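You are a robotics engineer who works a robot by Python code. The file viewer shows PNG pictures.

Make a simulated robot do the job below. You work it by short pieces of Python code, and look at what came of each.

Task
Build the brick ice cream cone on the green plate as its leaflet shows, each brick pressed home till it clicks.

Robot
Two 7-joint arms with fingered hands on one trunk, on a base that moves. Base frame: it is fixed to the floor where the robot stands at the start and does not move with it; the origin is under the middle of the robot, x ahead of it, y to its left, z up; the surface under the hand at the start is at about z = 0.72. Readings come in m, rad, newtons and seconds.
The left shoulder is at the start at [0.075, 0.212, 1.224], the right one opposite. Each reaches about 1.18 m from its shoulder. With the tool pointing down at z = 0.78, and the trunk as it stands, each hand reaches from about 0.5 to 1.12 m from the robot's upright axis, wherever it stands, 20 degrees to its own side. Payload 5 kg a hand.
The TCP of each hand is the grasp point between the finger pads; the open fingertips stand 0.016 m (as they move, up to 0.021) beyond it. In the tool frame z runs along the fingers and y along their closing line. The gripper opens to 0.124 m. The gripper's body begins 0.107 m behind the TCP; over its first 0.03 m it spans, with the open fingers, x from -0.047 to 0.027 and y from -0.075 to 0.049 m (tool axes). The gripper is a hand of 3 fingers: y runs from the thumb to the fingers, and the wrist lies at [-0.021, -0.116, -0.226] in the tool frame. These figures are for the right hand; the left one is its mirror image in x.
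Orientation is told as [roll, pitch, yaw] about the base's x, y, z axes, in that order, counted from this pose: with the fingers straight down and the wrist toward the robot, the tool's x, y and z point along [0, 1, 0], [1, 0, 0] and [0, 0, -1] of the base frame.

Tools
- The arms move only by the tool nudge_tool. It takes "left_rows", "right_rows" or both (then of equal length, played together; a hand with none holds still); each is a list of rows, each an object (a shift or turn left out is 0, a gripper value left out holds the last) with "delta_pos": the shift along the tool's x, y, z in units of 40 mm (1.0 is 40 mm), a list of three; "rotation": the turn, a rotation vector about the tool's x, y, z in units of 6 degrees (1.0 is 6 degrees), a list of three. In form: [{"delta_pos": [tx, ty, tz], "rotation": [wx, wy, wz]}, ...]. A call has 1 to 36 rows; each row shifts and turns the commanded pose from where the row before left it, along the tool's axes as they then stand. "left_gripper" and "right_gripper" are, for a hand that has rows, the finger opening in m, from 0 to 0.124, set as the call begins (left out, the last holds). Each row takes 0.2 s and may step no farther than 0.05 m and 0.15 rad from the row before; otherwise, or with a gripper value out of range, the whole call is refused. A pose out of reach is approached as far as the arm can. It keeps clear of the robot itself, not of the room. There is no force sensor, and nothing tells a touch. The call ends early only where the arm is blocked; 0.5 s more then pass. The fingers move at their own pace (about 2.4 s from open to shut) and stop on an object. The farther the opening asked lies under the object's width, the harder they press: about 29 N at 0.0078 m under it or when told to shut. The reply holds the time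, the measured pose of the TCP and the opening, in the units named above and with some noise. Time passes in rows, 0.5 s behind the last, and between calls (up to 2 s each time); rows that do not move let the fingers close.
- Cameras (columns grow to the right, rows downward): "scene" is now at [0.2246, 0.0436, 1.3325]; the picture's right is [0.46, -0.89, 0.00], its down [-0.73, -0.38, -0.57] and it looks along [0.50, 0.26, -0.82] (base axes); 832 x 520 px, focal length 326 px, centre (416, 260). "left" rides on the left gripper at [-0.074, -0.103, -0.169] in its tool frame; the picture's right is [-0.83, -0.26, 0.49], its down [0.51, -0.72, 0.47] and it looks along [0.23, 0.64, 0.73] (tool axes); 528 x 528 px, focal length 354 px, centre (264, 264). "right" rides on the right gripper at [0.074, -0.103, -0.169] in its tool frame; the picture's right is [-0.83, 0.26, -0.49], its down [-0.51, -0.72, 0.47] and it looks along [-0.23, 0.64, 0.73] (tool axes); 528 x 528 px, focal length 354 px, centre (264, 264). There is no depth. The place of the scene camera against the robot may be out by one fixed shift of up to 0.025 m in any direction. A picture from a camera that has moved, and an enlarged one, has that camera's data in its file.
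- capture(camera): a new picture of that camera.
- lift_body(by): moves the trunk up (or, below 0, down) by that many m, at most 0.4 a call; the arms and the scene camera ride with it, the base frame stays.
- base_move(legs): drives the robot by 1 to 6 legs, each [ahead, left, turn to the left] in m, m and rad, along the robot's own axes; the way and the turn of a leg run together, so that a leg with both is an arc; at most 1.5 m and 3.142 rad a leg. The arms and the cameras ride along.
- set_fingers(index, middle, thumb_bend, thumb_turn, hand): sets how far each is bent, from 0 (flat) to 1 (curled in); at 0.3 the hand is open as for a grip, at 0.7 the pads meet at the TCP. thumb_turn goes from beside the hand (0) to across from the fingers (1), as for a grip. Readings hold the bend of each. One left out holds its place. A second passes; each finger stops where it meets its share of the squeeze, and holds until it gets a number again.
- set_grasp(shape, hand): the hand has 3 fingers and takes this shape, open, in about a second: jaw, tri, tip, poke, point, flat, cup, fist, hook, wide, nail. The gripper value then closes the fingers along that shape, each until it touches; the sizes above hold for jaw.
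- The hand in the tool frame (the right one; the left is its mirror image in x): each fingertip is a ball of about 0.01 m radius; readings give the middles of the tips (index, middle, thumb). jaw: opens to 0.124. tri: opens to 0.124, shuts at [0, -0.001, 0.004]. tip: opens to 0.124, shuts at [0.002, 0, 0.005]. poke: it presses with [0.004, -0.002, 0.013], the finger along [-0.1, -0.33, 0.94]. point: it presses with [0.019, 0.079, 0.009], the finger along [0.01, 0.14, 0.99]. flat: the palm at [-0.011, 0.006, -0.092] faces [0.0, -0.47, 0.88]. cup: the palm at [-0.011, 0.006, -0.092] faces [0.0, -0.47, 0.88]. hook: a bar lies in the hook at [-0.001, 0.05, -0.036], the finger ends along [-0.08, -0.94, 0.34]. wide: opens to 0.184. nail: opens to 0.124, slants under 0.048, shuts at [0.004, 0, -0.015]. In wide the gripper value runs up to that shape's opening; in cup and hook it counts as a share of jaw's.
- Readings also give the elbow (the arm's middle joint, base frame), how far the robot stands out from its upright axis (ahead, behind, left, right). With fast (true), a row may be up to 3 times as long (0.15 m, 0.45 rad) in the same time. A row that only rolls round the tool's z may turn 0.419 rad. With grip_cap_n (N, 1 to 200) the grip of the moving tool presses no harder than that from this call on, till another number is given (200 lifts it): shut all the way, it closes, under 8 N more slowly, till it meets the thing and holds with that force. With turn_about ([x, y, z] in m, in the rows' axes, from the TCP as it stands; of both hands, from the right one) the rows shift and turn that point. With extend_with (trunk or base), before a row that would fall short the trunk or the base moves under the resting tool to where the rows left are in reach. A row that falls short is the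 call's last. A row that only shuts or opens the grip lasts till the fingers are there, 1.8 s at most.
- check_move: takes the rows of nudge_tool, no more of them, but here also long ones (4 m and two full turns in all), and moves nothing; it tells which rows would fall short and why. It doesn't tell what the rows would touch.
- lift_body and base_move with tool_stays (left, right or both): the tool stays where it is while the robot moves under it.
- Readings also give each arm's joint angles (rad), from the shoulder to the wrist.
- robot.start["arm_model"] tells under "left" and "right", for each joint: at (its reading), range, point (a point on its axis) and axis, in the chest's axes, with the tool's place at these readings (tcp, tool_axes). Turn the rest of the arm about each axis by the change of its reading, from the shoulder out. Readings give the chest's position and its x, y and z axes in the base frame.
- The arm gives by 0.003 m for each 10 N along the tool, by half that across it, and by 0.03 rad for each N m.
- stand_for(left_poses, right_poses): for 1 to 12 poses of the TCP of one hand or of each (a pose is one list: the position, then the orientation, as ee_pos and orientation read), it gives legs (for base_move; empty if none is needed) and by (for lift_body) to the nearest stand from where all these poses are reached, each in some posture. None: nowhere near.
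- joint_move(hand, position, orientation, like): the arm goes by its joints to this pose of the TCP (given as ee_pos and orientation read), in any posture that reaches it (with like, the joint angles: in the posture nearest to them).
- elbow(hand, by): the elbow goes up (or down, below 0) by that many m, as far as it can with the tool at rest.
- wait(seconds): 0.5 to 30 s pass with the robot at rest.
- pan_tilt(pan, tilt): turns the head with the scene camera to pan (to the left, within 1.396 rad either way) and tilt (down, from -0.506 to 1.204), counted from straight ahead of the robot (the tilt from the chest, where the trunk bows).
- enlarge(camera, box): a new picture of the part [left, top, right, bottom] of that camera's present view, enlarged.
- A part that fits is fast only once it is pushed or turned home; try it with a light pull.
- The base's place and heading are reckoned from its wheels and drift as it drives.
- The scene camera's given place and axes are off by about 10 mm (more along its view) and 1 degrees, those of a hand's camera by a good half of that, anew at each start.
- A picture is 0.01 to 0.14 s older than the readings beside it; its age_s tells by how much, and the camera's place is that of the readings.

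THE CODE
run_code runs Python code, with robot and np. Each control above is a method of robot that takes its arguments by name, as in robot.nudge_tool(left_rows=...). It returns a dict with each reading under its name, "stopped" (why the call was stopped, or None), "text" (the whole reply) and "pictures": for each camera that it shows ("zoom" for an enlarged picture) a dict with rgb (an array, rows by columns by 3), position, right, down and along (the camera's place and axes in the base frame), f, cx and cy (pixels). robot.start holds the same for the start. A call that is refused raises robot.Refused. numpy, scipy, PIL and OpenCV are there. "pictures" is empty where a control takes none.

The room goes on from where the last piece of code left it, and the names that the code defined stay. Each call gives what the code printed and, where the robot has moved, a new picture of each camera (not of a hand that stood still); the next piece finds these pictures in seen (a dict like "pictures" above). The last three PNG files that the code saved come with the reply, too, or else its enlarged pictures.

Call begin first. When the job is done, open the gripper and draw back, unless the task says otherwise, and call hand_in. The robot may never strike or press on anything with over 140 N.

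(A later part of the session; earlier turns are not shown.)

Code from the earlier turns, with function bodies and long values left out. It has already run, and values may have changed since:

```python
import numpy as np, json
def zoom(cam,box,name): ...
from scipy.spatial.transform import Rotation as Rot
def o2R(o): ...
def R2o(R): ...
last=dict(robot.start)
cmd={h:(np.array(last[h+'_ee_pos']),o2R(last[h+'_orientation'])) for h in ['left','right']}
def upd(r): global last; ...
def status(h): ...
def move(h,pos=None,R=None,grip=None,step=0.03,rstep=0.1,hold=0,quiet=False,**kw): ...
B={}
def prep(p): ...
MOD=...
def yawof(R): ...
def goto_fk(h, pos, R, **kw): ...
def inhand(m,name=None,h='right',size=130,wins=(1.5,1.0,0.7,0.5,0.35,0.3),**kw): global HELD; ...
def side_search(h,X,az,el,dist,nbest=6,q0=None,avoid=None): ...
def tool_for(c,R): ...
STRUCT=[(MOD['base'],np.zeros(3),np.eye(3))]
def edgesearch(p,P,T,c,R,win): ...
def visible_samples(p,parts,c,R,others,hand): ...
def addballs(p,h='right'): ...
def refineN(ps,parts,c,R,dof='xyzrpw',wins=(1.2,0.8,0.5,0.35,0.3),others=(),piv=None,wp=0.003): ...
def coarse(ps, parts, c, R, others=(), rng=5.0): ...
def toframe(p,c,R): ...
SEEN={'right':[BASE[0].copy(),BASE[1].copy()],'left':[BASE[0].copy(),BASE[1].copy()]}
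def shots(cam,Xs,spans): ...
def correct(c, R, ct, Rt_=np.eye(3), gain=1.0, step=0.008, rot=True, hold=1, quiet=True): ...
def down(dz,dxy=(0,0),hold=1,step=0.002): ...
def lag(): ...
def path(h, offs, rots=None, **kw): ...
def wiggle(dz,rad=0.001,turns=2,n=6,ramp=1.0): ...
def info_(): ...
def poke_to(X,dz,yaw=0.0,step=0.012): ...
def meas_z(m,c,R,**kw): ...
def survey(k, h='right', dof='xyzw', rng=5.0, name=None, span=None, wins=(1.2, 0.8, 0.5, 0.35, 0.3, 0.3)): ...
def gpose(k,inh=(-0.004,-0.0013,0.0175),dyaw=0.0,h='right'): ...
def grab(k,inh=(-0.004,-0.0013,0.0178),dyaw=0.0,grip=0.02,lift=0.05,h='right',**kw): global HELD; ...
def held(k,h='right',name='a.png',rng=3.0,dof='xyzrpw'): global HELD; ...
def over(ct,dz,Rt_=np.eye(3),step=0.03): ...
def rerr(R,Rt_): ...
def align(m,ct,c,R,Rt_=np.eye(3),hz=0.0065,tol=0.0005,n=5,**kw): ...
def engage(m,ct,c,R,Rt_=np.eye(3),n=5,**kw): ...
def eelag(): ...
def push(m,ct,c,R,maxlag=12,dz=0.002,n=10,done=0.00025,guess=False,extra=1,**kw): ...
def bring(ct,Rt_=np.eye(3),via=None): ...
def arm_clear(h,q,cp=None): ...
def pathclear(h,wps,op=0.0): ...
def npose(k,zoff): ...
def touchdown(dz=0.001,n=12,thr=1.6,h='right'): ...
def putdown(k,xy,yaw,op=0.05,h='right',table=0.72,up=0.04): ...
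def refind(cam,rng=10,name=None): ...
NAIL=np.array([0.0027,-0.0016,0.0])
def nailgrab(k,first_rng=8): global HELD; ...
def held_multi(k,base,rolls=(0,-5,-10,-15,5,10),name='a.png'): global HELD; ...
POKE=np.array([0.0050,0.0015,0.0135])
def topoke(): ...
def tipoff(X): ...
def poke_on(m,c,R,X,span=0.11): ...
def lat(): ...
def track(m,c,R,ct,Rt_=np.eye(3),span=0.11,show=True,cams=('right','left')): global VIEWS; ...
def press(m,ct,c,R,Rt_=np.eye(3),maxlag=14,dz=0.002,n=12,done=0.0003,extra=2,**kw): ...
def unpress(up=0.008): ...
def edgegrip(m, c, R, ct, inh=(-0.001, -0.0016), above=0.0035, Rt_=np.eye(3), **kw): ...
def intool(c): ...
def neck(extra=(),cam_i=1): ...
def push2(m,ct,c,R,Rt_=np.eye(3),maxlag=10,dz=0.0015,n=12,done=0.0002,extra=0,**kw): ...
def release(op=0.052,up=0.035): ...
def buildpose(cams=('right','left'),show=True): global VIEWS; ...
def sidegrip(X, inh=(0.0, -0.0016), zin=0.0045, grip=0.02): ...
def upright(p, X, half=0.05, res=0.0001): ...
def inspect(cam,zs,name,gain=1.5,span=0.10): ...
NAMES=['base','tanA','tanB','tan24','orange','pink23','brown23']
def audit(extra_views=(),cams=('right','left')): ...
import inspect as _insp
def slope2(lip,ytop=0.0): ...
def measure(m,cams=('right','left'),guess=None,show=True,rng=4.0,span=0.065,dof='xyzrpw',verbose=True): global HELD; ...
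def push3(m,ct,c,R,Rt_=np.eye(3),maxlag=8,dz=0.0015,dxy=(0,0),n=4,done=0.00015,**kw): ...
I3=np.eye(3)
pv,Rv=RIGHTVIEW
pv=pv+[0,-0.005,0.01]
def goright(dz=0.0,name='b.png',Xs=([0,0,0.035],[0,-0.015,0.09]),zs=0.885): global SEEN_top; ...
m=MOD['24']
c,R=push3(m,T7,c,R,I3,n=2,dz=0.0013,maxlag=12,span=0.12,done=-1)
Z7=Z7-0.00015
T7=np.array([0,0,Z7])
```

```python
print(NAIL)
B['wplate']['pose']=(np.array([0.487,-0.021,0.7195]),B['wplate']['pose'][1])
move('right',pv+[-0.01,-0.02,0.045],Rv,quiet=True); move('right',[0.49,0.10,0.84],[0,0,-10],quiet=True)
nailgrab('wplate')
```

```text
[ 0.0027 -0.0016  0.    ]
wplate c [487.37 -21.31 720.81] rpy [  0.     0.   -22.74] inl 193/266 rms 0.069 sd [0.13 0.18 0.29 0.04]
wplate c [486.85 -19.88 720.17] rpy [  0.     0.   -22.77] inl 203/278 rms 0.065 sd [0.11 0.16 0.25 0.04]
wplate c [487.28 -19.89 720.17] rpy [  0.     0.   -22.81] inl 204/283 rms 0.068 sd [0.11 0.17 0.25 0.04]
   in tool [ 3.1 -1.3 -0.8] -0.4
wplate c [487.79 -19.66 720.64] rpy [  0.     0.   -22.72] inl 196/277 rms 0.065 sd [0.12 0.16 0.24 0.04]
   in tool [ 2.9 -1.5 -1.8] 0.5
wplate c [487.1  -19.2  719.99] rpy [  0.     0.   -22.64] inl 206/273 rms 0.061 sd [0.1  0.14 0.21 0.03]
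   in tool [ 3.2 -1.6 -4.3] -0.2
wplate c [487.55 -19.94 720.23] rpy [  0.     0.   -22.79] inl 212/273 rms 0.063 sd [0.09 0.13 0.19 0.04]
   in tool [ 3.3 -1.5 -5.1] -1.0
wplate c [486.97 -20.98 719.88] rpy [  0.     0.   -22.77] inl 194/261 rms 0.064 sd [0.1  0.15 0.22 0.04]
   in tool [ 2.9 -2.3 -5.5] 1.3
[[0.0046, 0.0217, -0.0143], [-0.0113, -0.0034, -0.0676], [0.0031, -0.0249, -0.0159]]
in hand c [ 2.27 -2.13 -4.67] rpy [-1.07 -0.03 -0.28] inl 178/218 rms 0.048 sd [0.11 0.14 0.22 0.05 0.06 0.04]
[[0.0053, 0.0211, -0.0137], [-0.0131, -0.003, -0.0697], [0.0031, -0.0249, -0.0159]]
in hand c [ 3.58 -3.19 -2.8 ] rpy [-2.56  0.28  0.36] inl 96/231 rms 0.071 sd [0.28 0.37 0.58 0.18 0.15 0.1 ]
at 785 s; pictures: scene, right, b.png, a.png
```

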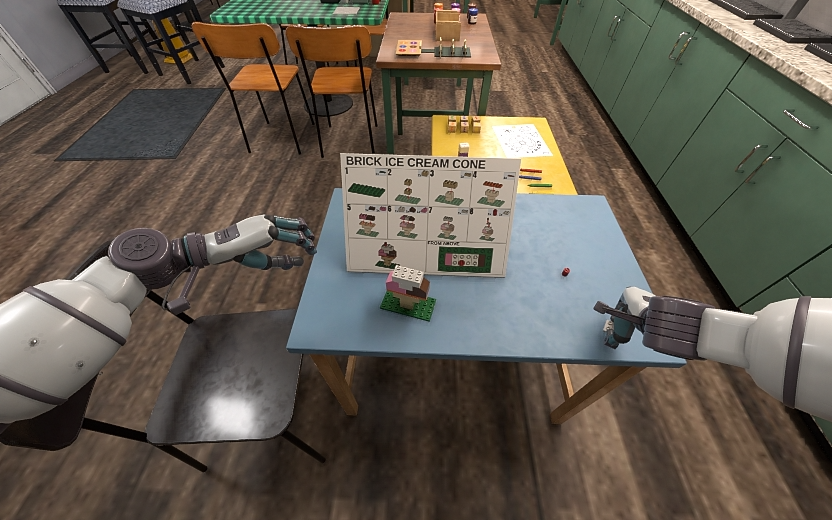

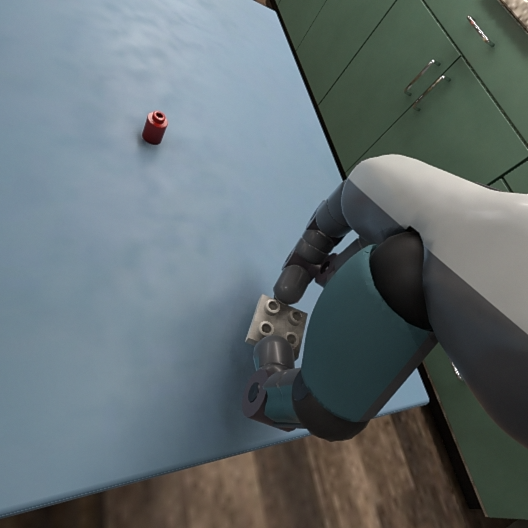

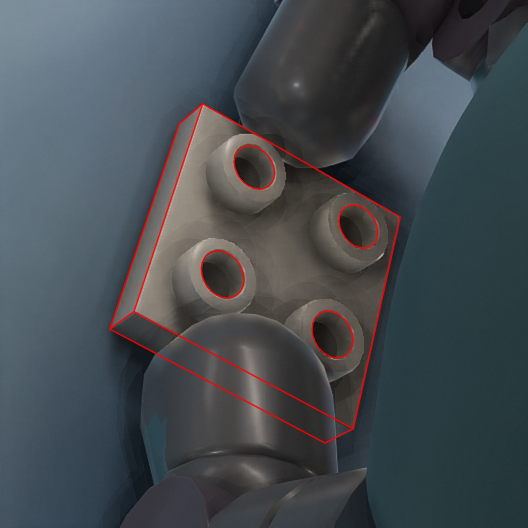

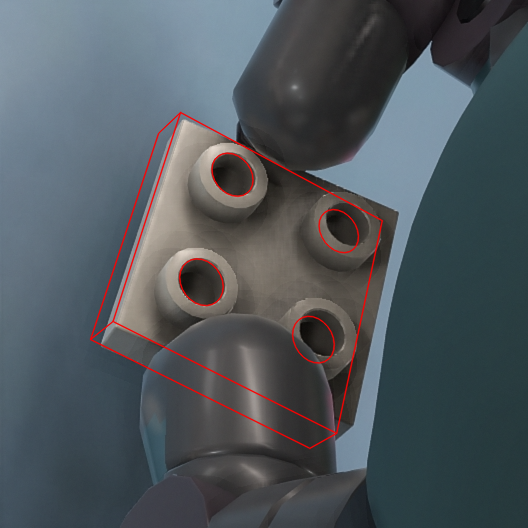

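```python
held_multi('wplate',np.array([0.0025,-0.0022,-0.0045]),rolls=(0,-5,-10,-15,-20,-25))
```

```text
in hand c [ 1.69 -2.46 -3.16] rpy [-10.86  -0.03   0.23] inl 190/226 rms 0.037 sd [0.06 0.08 0.13 0.03 0.04 0.02]
at 785 s; pictures: a.png
```

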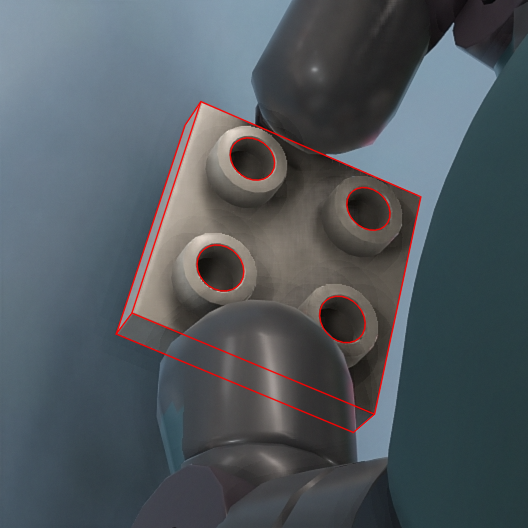

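```python
m=MOD['p22']; Z8=Z7+0.0192; T8=np.array([0,0,Z8])
pos,Rt=over(T8,0.018); print(pos,np.degrees(R2o(Rt)))
wps=[(np.r_[cmd['right'][0][:2],0.80],cmd['right'][1]),(np.array([0.49,0.20,0.885]),Rt),(np.r_[pos[:2],0.885],Rt),(pos,Rt)]
pathclear('right',wps,0.03)
for p_,R_ in wps[:2]: move('right',p_,R_,quiet=True,step=0.02,rstep=0.06)
move('right',hold=1,quiet=True); held('wplate',name='b.png',rng=2); pos,Rt=over(T8,0.018)
move('right',np.r_[pos[:2],0.885],Rt,quiet=True,step=0.02); goto_fk('right',pos,Rt,step=0.008,hold=1)
c,R=measure(m,rng=6)
```

```text
[0.48051466 0.44706558 0.86186558] [10.59541223  0.07200269 -6.05229173]
[ 0.487 -0.022  0.8  ] hand 0.247 arm 0.341 ikerr 0.00 mg 0.49
[0.49  0.2   0.885] hand 0.150 arm 0.347 ikerr 0.00 mg 0.39
[0.481 0.447 0.885] hand 0.128 arm 0.324 ikerr 0.00 mg 0.40
[0.481 0.447 0.862] hand 0.116 arm 0.313 ikerr 0.00 mg 0.57
in hand c [ 1.83 -2.84 -3.62] rpy [-12.36   0.1    0.07] inl 171/226 rms 0.041 sd [0.14 0.06 0.23 0.04 0.05 0.02]
right t=793.5 pos [0.4812 0.447  0.8599] ori(deg) [11.92 -0.29 -5.79] open 0.0245 | err mm [-2.2 -2.3  1.4] deg [ 0.14 -0.38  0.4 ] stopped None
  right build c [476.93 446.14 720.49] rpy [-0.36 -0.05 -5.92] inl 1110/2408 rms 0.062 sd [0.04 0.02 0.09 0.   0.   0.  ]
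  left build c [475.03 445.92 723.3 ] rpy [-0.09 -0.21 -5.09] inl 1553/3496 rms 0.074 sd [0.04 0.06 0.03 0.01 0.01 0.01]
  piece [ 1.6000e+00 -1.3000e-01  1.4335e+02] rpy [-0.46 -1.8   2.18] inl 339/441
  in hand c [ 0.89 -1.83 -1.97] rpy [-12.82  -1.05   2.32]
at 793 s; pictures: scene, right, b.png, a.png
```

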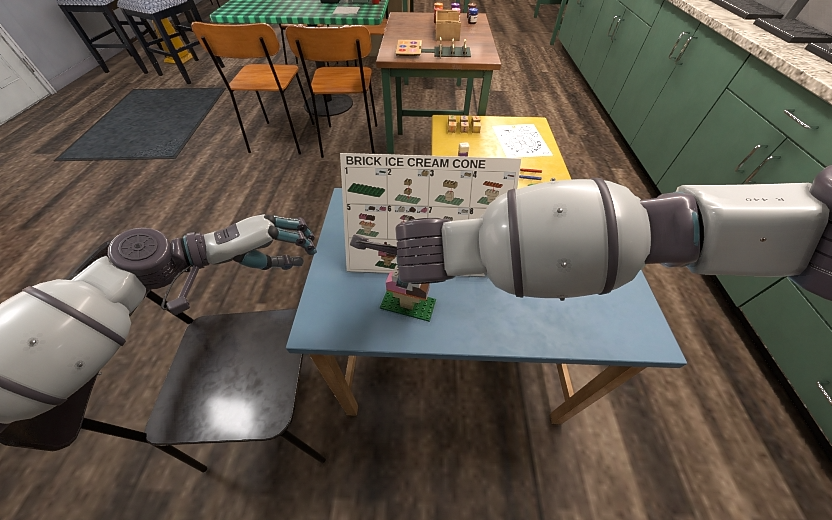

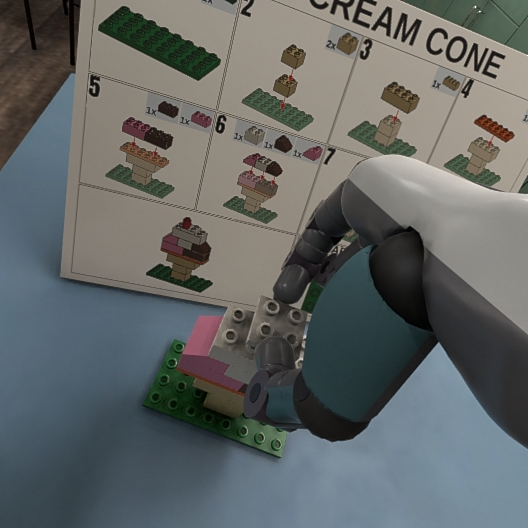

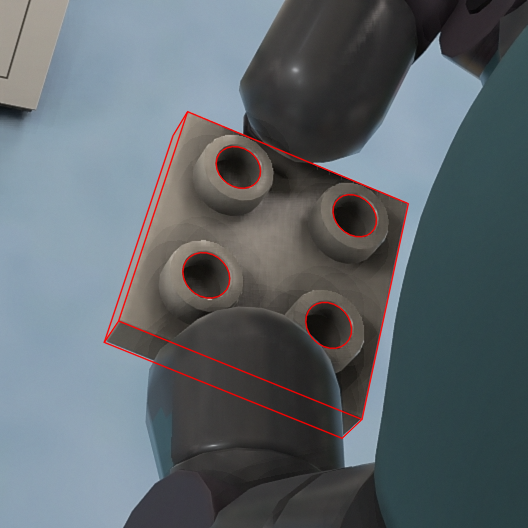

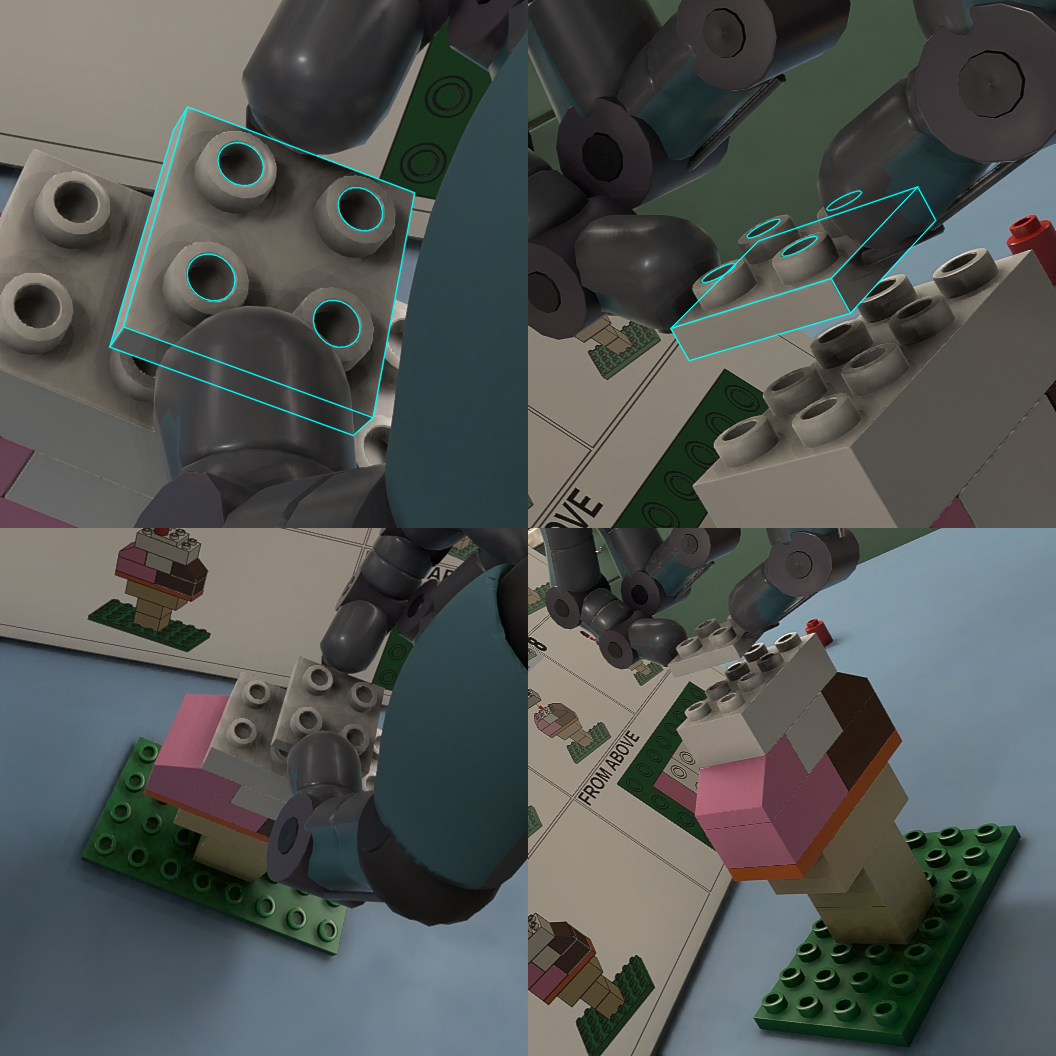

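```python
c,R=align(m,T8,c,R,hz=0.006,tol=0.0005,n=5); print((c-T8)*1000,rerr(R,I3),lat())
def engage2(m,ct,c,R,Rt_=np.eye(3),n=6,maxlag=3.2,**kw):
    for i in range(n):
        h=c[2]-ct[2]; e=(c-ct)[:2]; ne=np.linalg.norm(e)
        if h<0.0037 and ne<0.0004: print('engaged'); break
        if eelag()>maxlag: print('loaded'); break
        dz=min(0.0012,max(h-0.003,0.0005)) if (ne<0.0006 or h>0.0058) else 0.0
        down(dz,-e*0.7,step=0.0015); c,R=measure(m,verbose=False,**kw); print('     lag',lat())
    return c,R
c,R=engage2(m,T8,c,R); print((c-T8)*1000,rerr(R,I3),lat())
```

```text
piece [-7.0000e-01  1.0000e-01  1.3608e+02] rpy [-0.02  0.11  0.16] inl 339/445
  piece [3.6000e-01 2.0000e-02 1.3457e+02] rpy [-0.06  0.23  0.1 ] inl 324/443
[0.36107643 0.01734658 6.37192536] [-0.06148381  0.22818783  0.10158671] [-2.6 -1.6  1.5]
  piece [  0.18   0.52 133.47] rpy [-0.05  0.24  0.05] inl 320/434
     lag [-2.3 -1.6  2. ]
  piece [  0.17   0.95 133.16] rpy [ 0.06 -0.08 -1.88] inl 330/444
     lag [-3.1 -2.1  2.5]
  piece [  0.5   -0.34 132.67] rpy [ 0.03 -0.02 -1.86] inl 319/440
     lag [-2.7 -2.3  1.9]
  piece [  0.52  -0.41 132.66] rpy [ 0.07 -0.06 -1.85] inl 327/439
     lag [-2.5 -2.5  1.9]
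  piece [  0.15   0.67 132.66] rpy [ 0.08 -0.08 -1.81] inl 320/443
     lag [-2.1 -2.1  1.2]
  piece [ -0.81   0.43 132.73] rpy [ 0.08 -0.09 -1.86] inl 317/438
     lag [-3.1 -1.2  1.4]
[-0.811384    0.43431847  4.52740812] [ 0.08151907 -0.09181872 -1.85750543] [-3.1 -1.2  1.4]
at 798 s; pictures: scene, right, a.png
```

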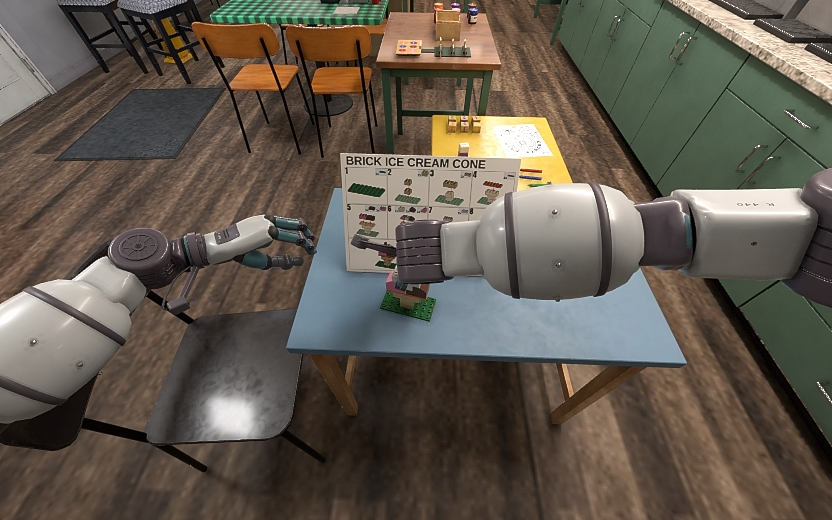

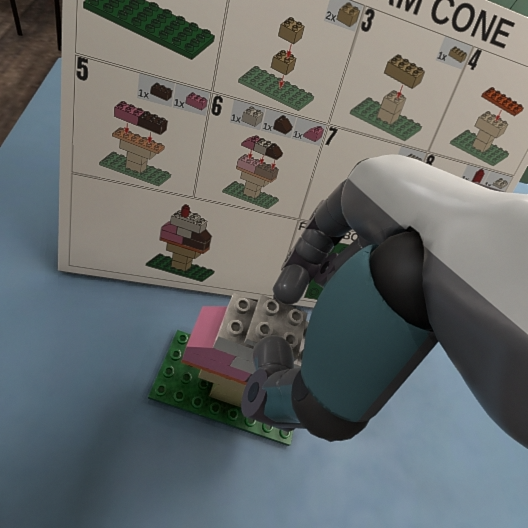

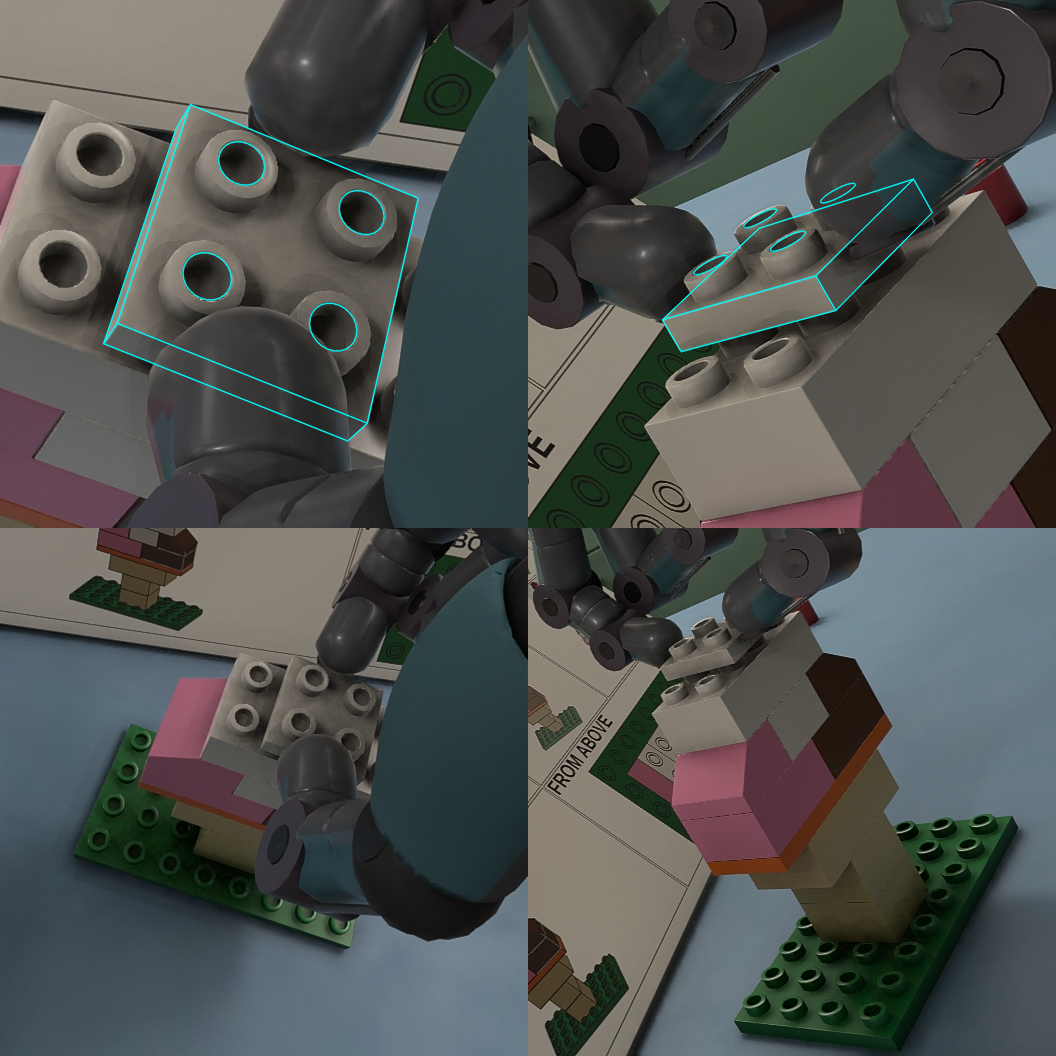

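```python
correct(c,R,T8+[0,0,0.0039],I3,gain=0.6,step=0.001); c,R=measure(m,verbose=False); print(lat())
for i in range(5):
    h=c[2]-T8[2]; e=(c-T8)[:2]
    if h<0.0037 and np.linalg.norm(e)<0.0004: print('engaged'); break
    down(0.0006 if eelag()<2.6 else 0,-e*0.5,step=0.001); c,R=measure(m,verbose=False); print('     lag',lat())
print((c-T8)*1000,rerr(R,I3),lat())
```

```text
piece [-1.000e-01 -1.000e-02  1.318e+02] rpy [ 0.52 -0.2  -0.33] inl 309/448
[-3.7 -0.8  1.6]
engaged
[-0.10273077 -0.00897654  3.5951833 ] [ 0.51603829 -0.2058302  -0.32621693] [-3.7 -0.8  1.6]
at 799 s; pictures: scene, a.png
```

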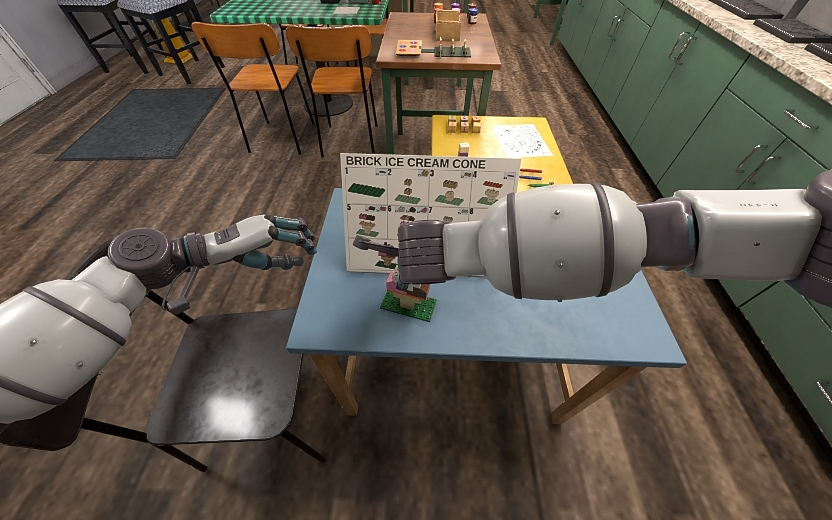

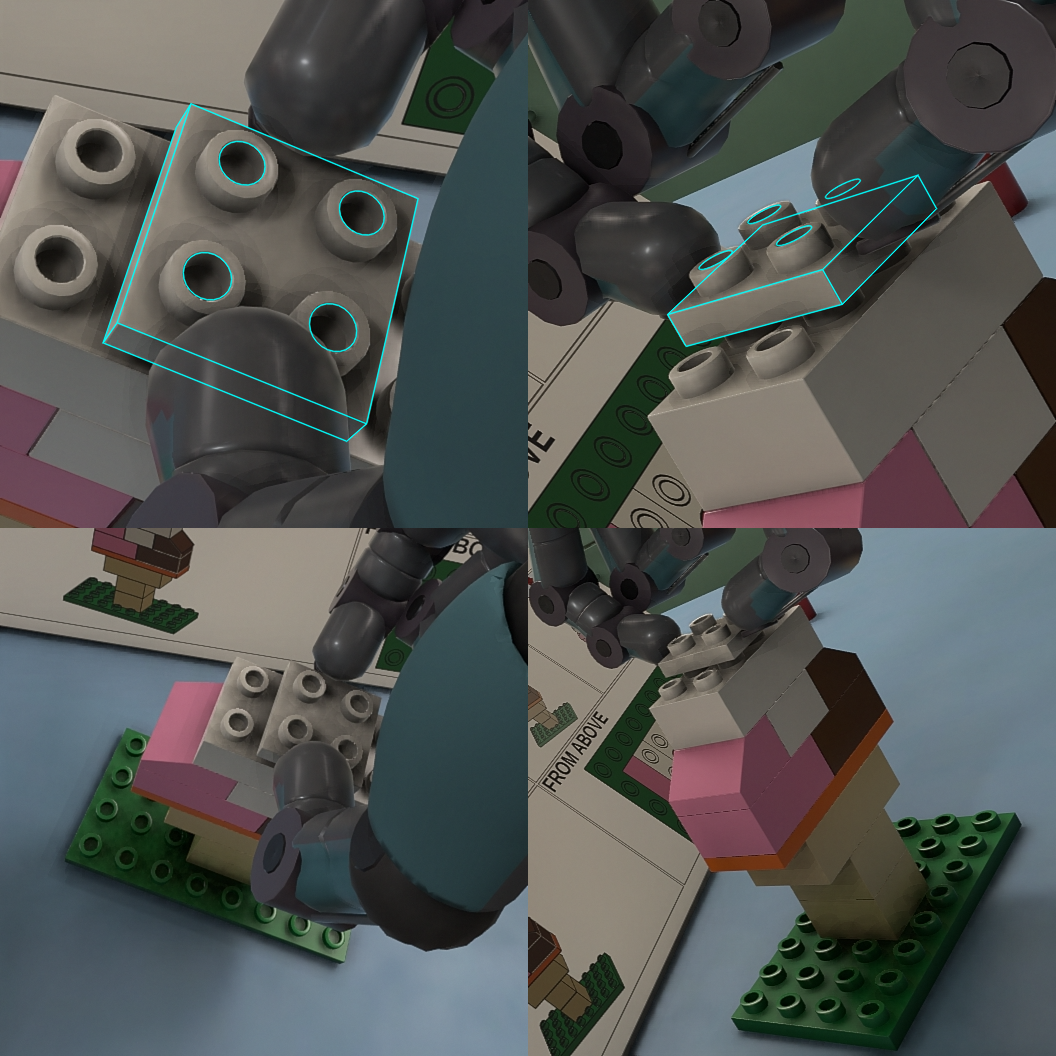

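```python
c,R=push3(m,T8,c,R,I3,n=4,dz=0.001,maxlag=4.5,span=0.1); print(last['right_fingertips'])
```

```text
d [-0.15  0.06  3.45] rot [ 0.32 -0.16 -0.41] inl 297/439 | build [(1491, [-0.3, -0.0, -6.5]), (1719, [-0.1, -0.2, -5.6])] [476.8 446.2 720.4] | lag [-3.7 -0.4  2.3]
     neck: tilt [ 0.32 -0.03] dz 0.50 inl 571 979
     in tool [ 1.6 -2.  -2.1]
  d [-0.15  0.02  3.41] rot [ 0.26 -0.17 -0.42] inl 300/442 | build [(1483, [-0.3, 0.1, -6.6]), (1747, [-0.1, -0.2, -5.6])] [475.6 446.2 719.3] | lag [-3.8 -0.4  3.2]
     neck: tilt [ 0.21 -0.09] dz 0.54 inl 563 956
     in tool [ 1.6 -2.  -2.1]
  d [-0.14  0.03  3.2 ] rot [ 0.27 -0.1  -0.37] inl 308/433 | build [(1481, [-0.5, -0.1, -6.5]), (1773, [-0.2, -0.2, -5.6])] [476.  446.  719.8] | lag [-3.3 -1.6  4.2]
     neck: tilt [ 0.16 -0.09] dz 0.46 inl 575 963
     in tool [ 1.5 -2.  -2.6]
  d [-0.09  0.01  3.06] rot [ 0.38 -0.29 -0.31] inl 292/433 | build [(1355, [-0.4, -0.1, -6.5]), (1755, [-0.1, -0.3, -5.7])] [476.2 447.7 720.5] | lag [-2.6 -1.3  3.9]
     neck: tilt [ 0.18 -0.11] dz 0.48 inl 569 917
     in tool [ 1.6 -1.9 -2.9]
[[0.0049, 0.0217, -0.015], [-0.0131, -0.003, -0.0697], [0.0033, -0.0246, -0.0163]]
at 801 s; pictures: scene, a.png
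```

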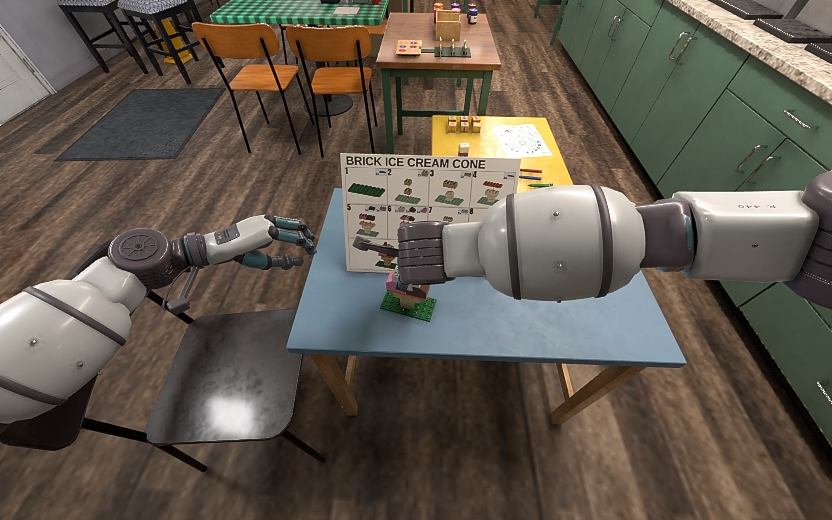

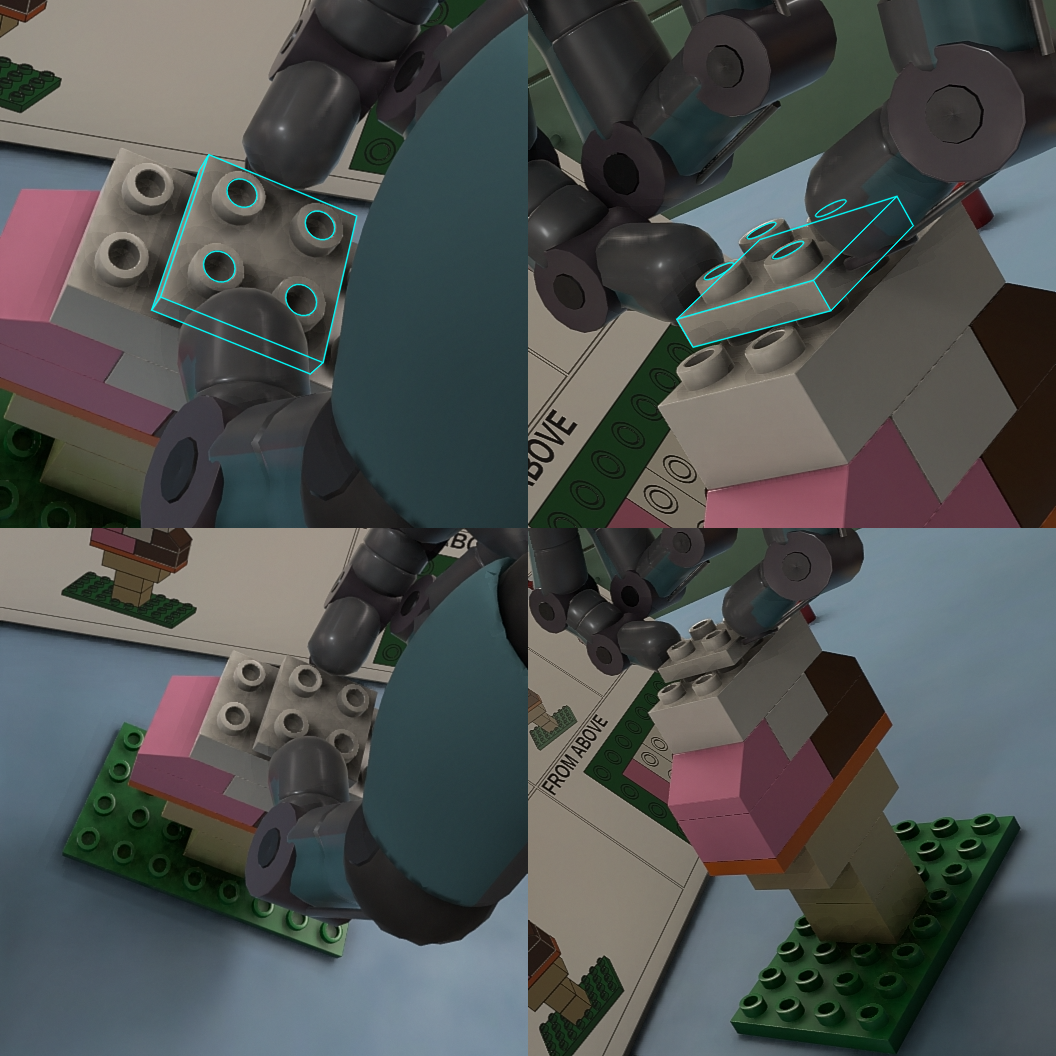

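```python
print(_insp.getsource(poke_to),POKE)
down(-0.002); move('right',grip=0.046,hold=5,quiet=True); print(last['right_fingertips']); down(-0.03,step=0.006); move('right',hold=1,quiet=True,grip_cap_n=200)
c,R=track(m,c,R,T8,I3,span=0.1); status('right')
```

```text
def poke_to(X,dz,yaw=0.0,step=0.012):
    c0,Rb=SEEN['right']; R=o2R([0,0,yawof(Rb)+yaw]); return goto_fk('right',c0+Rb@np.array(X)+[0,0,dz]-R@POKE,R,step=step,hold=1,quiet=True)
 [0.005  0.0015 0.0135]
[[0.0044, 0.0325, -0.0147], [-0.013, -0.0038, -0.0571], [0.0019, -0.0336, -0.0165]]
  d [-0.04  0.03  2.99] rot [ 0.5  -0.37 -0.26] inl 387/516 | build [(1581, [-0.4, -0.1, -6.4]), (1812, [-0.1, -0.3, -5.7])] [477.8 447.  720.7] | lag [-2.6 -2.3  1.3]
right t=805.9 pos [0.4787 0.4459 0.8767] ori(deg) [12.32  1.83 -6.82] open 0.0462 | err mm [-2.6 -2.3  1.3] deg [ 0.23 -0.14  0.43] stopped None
at 806 s; pictures: scene, right, a.png
```

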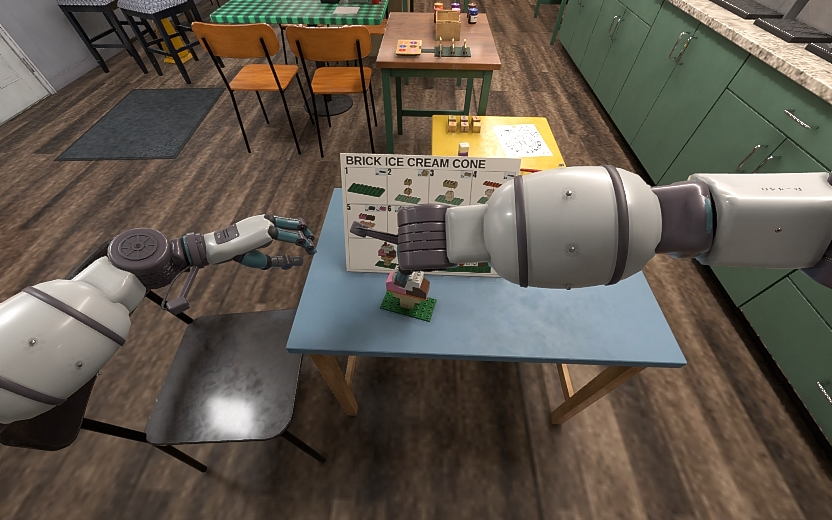

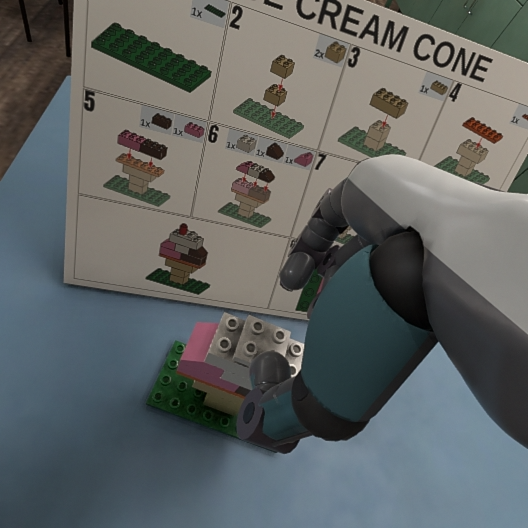

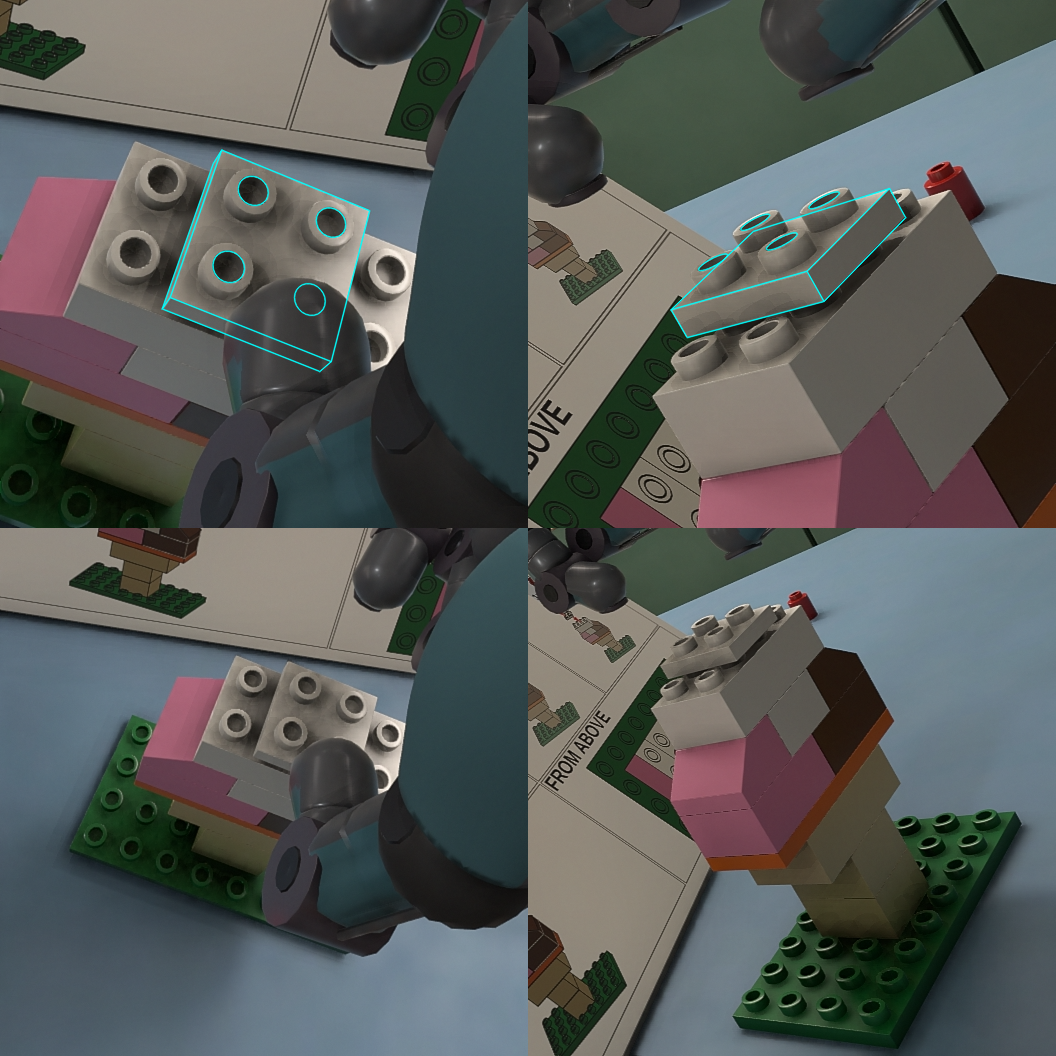

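```python
down(-0.022,step=0.01); move('right',R=o2R([0,0,yawof(SEEN['right'][1])]),quiet=True)
upd(robot.set_grasp(shape='tip',hand='right')); move('right',grip=0.0,hold=14,quiet=True); ft=np.array(last['right_fingertips']); print(ft,last['right_opening'])
POKE1=POKE.copy(); POKE=(ft[0]+ft[2])/2+[0,0,0.009]
X=np.array([0,0,c[2]+0.0064+0.0037])
poke_to(X,0.010); c,R=track(m,c,R,T8,I3,span=0.1,show=False); print(tipoff(X)*1000)
poke_to(X,0.003,step=0.003); c,R=track(m,c,R,T8,I3,span=0.1); print(tipoff(X)*1000,last['right_fingertips'])
```

```text
[[ 0.0044  0.0041  0.0053]
 [-0.0135 -0.0043 -0.0676]
 [-0.0019 -0.0077  0.0025]] 0.0
  d [-0.02  0.05  3.04] rot [ 0.46 -0.38 -0.07] inl 372/494 | build [(2477, [-0.5, -0.2, -6.5]), (1743, [-0.1, -0.3, -5.6])] [478.1 445.2 719.9] | lag [-1.  -1.4  2. ]
[0.68533774 0.18806477 9.80924943]
  d [-0.02  0.04  3.01] rot [ 0.19 -0.1  -0.14] inl 288/426 | build [(2383, [-0.5, -0.1, -6.4]), (1812, [-0.2, -0.3, -5.6])] [476.9 446.  719.5] | lag [-2.9 -1.2  2.6]
[-0.01258043 -0.02707192  4.45878182] [[0.0043, 0.0039, 0.0048], [-0.0124, -0.0021, -0.0709], [-0.0035, -0.0072, 0.0027]]
at 819 s; pictures: scene, right, a.png
```

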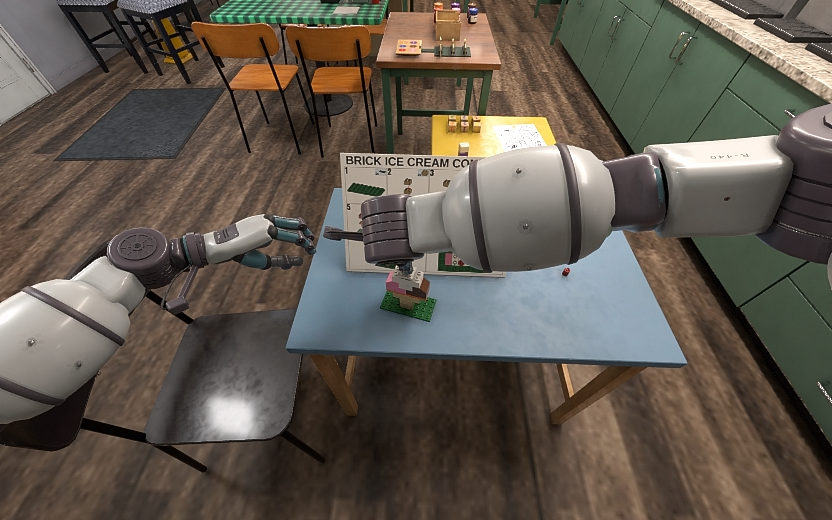

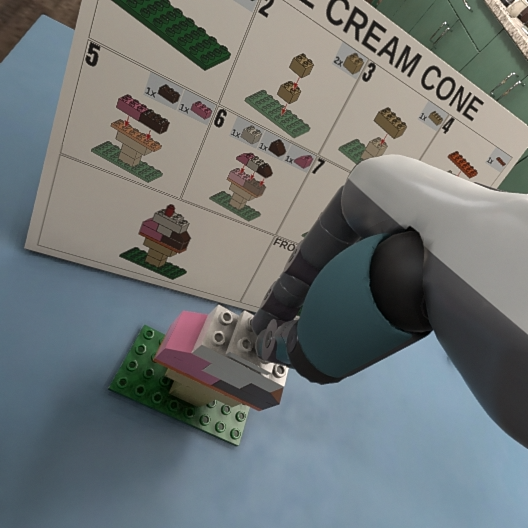

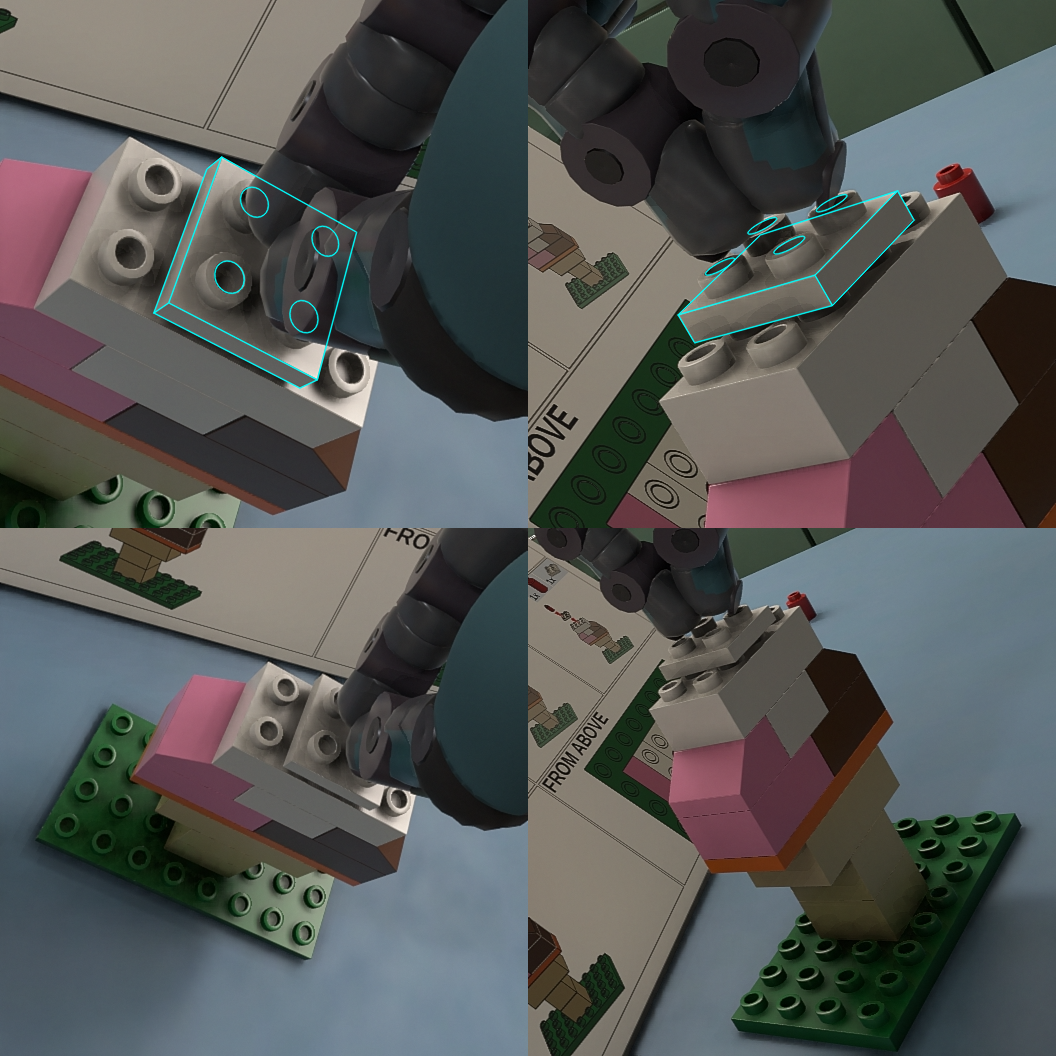

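```python
move('right',grip=0.004,hold=5,quiet=True); ft=np.array(last['right_fingertips']); print(ft,last['right_opening'])
POKE=(ft[0]+ft[2])/2+[0,0,0.009]; c,R=track(m,c,R,T8,I3,span=0.1,show=False); e=tipoff(X); print(e*1000)
down(0.001,-e[:2]*0.8); c,R=track(m,c,R,T8,I3,span=0.1); e=tipoff(X); print(e*1000,last['right_fingertips'])
```

```text
[[ 0.0029  0.0117  0.0069]
 [-0.0118 -0.005  -0.0571]
 [-0.0002 -0.0132  0.0038]] 0.0024
  d [-0.05  0.01  3.26] rot [-2.47  4.73 -0.11] inl 272/419 | build [(2309, [-0.5, -0.1, -6.4]), (1819, [-0.1, -0.3, -5.6])] [476.4 446.4 719.4] | lag [-2.8 -2.9  2.3]
[ 0.75668507 -0.10232546  1.75542551]
  d [-0.08  0.01  3.2 ] rot [-2.53  4.1  -0.18] inl 285/418 | build [(2338, [-0.5, -0.2, -6.5]), (1836, [-0.1, -0.3, -5.6])] [477.5 446.  720. ] | lag [-1.3 -1.7  0.6]
[ 0.67276951 -0.04684223  0.75248889] [[0.0029, 0.0117, 0.0069], [-0.0118, -0.005, -0.0571], [-0.0002, -0.0132, 0.0038]]
at 821 s; pictures: scene, a.png
```

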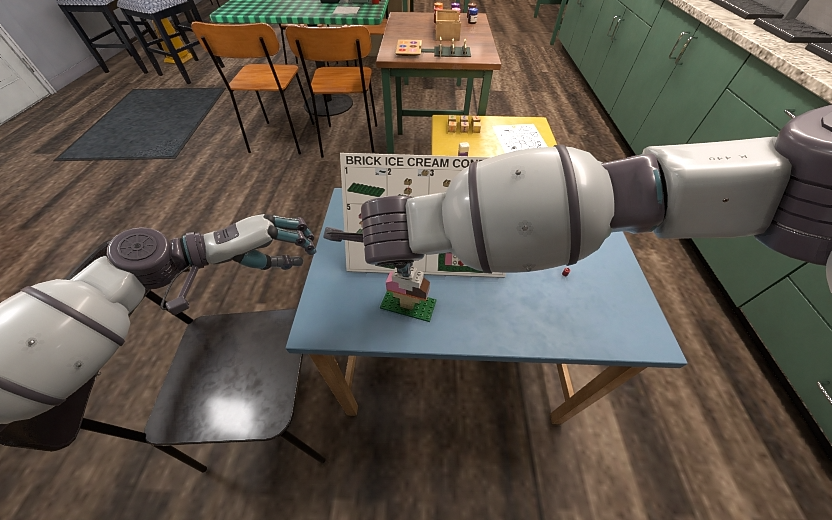

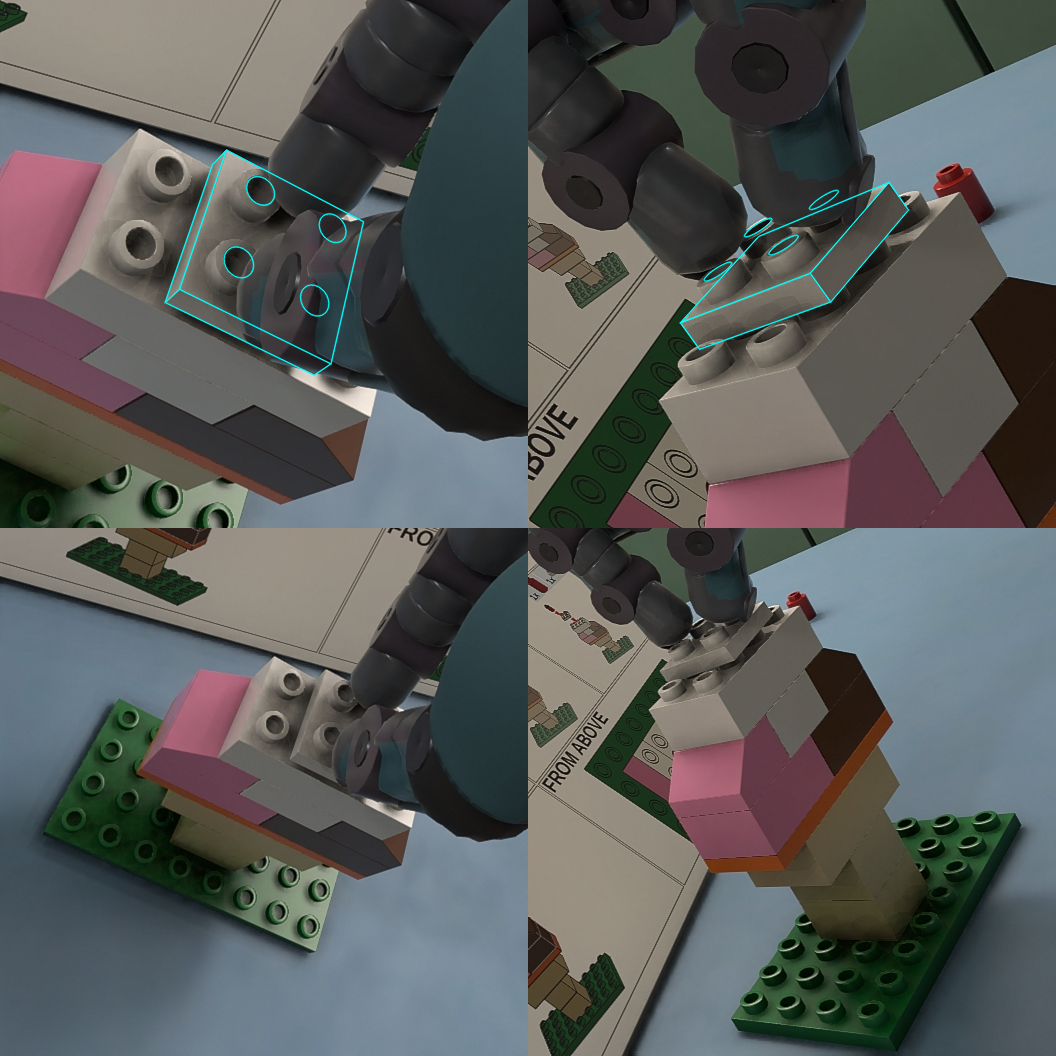

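```python
def turnabout(v,rv_deg,extra=(0,0,0),hold=1):
    # turn the commanded pose about the tool point v by a rotation vector given in the build frame
    Rb=SEEN['right'][1]; dR=Rot.from_rotvec(Rb@np.radians(rv_deg)).as_matrix(); p0,Ra=cmd['right']; P=p0+Ra@np.array(v)
    return move('right',P+dR@(p0-P)+Rb@np.array(extra),dR@Ra,rstep=0.03,step=0.002,hold=hold,quiet=True)
turnabout([0.0029,0.0117,0.015],[0,-3,0],extra=(0,0,0.0007)); c,R=track(m,c,R,T8,I3,span=0.1,show=False); print(tipoff(X)*1000)
turnabout([0.0029,0.0117,0.015],[0,-3,0]); c,R=track(m,c,R,T8,I3,span=0.1); print(tipoff(X)*1000,last['right_fingertips'])
```

```text
d [-0.09 -0.    3.07] rot [-2.28  3.23 -0.21] inl 260/400 | build [(2223, [-0.5, -0.2, -6.5]), (1782, [-0.2, -0.2, -5.7])] [477.4 445.6 719.1] | lag [-3.4 -1.8  1.6]
[-0.52785069  0.02326979  0.99775243]
  d [-0.04 -0.02  3.04] rot [-2.14  3.06  0.02] inl 269/416 | build [(2128, [-0.5, -0.1, -6.3]), (1778, [-0.2, -0.2, -5.7])] [476.1 446.2 718.7] | lag [-3.  -2.7  2.1]
[-0.43841404 -0.29080373  1.09369399] [[0.0029, 0.0117, 0.0069], [-0.0118, -0.005, -0.0571], [-0.0003, -0.0135, 0.0022]]
at 823 s; pictures: scene, right, a.png
```

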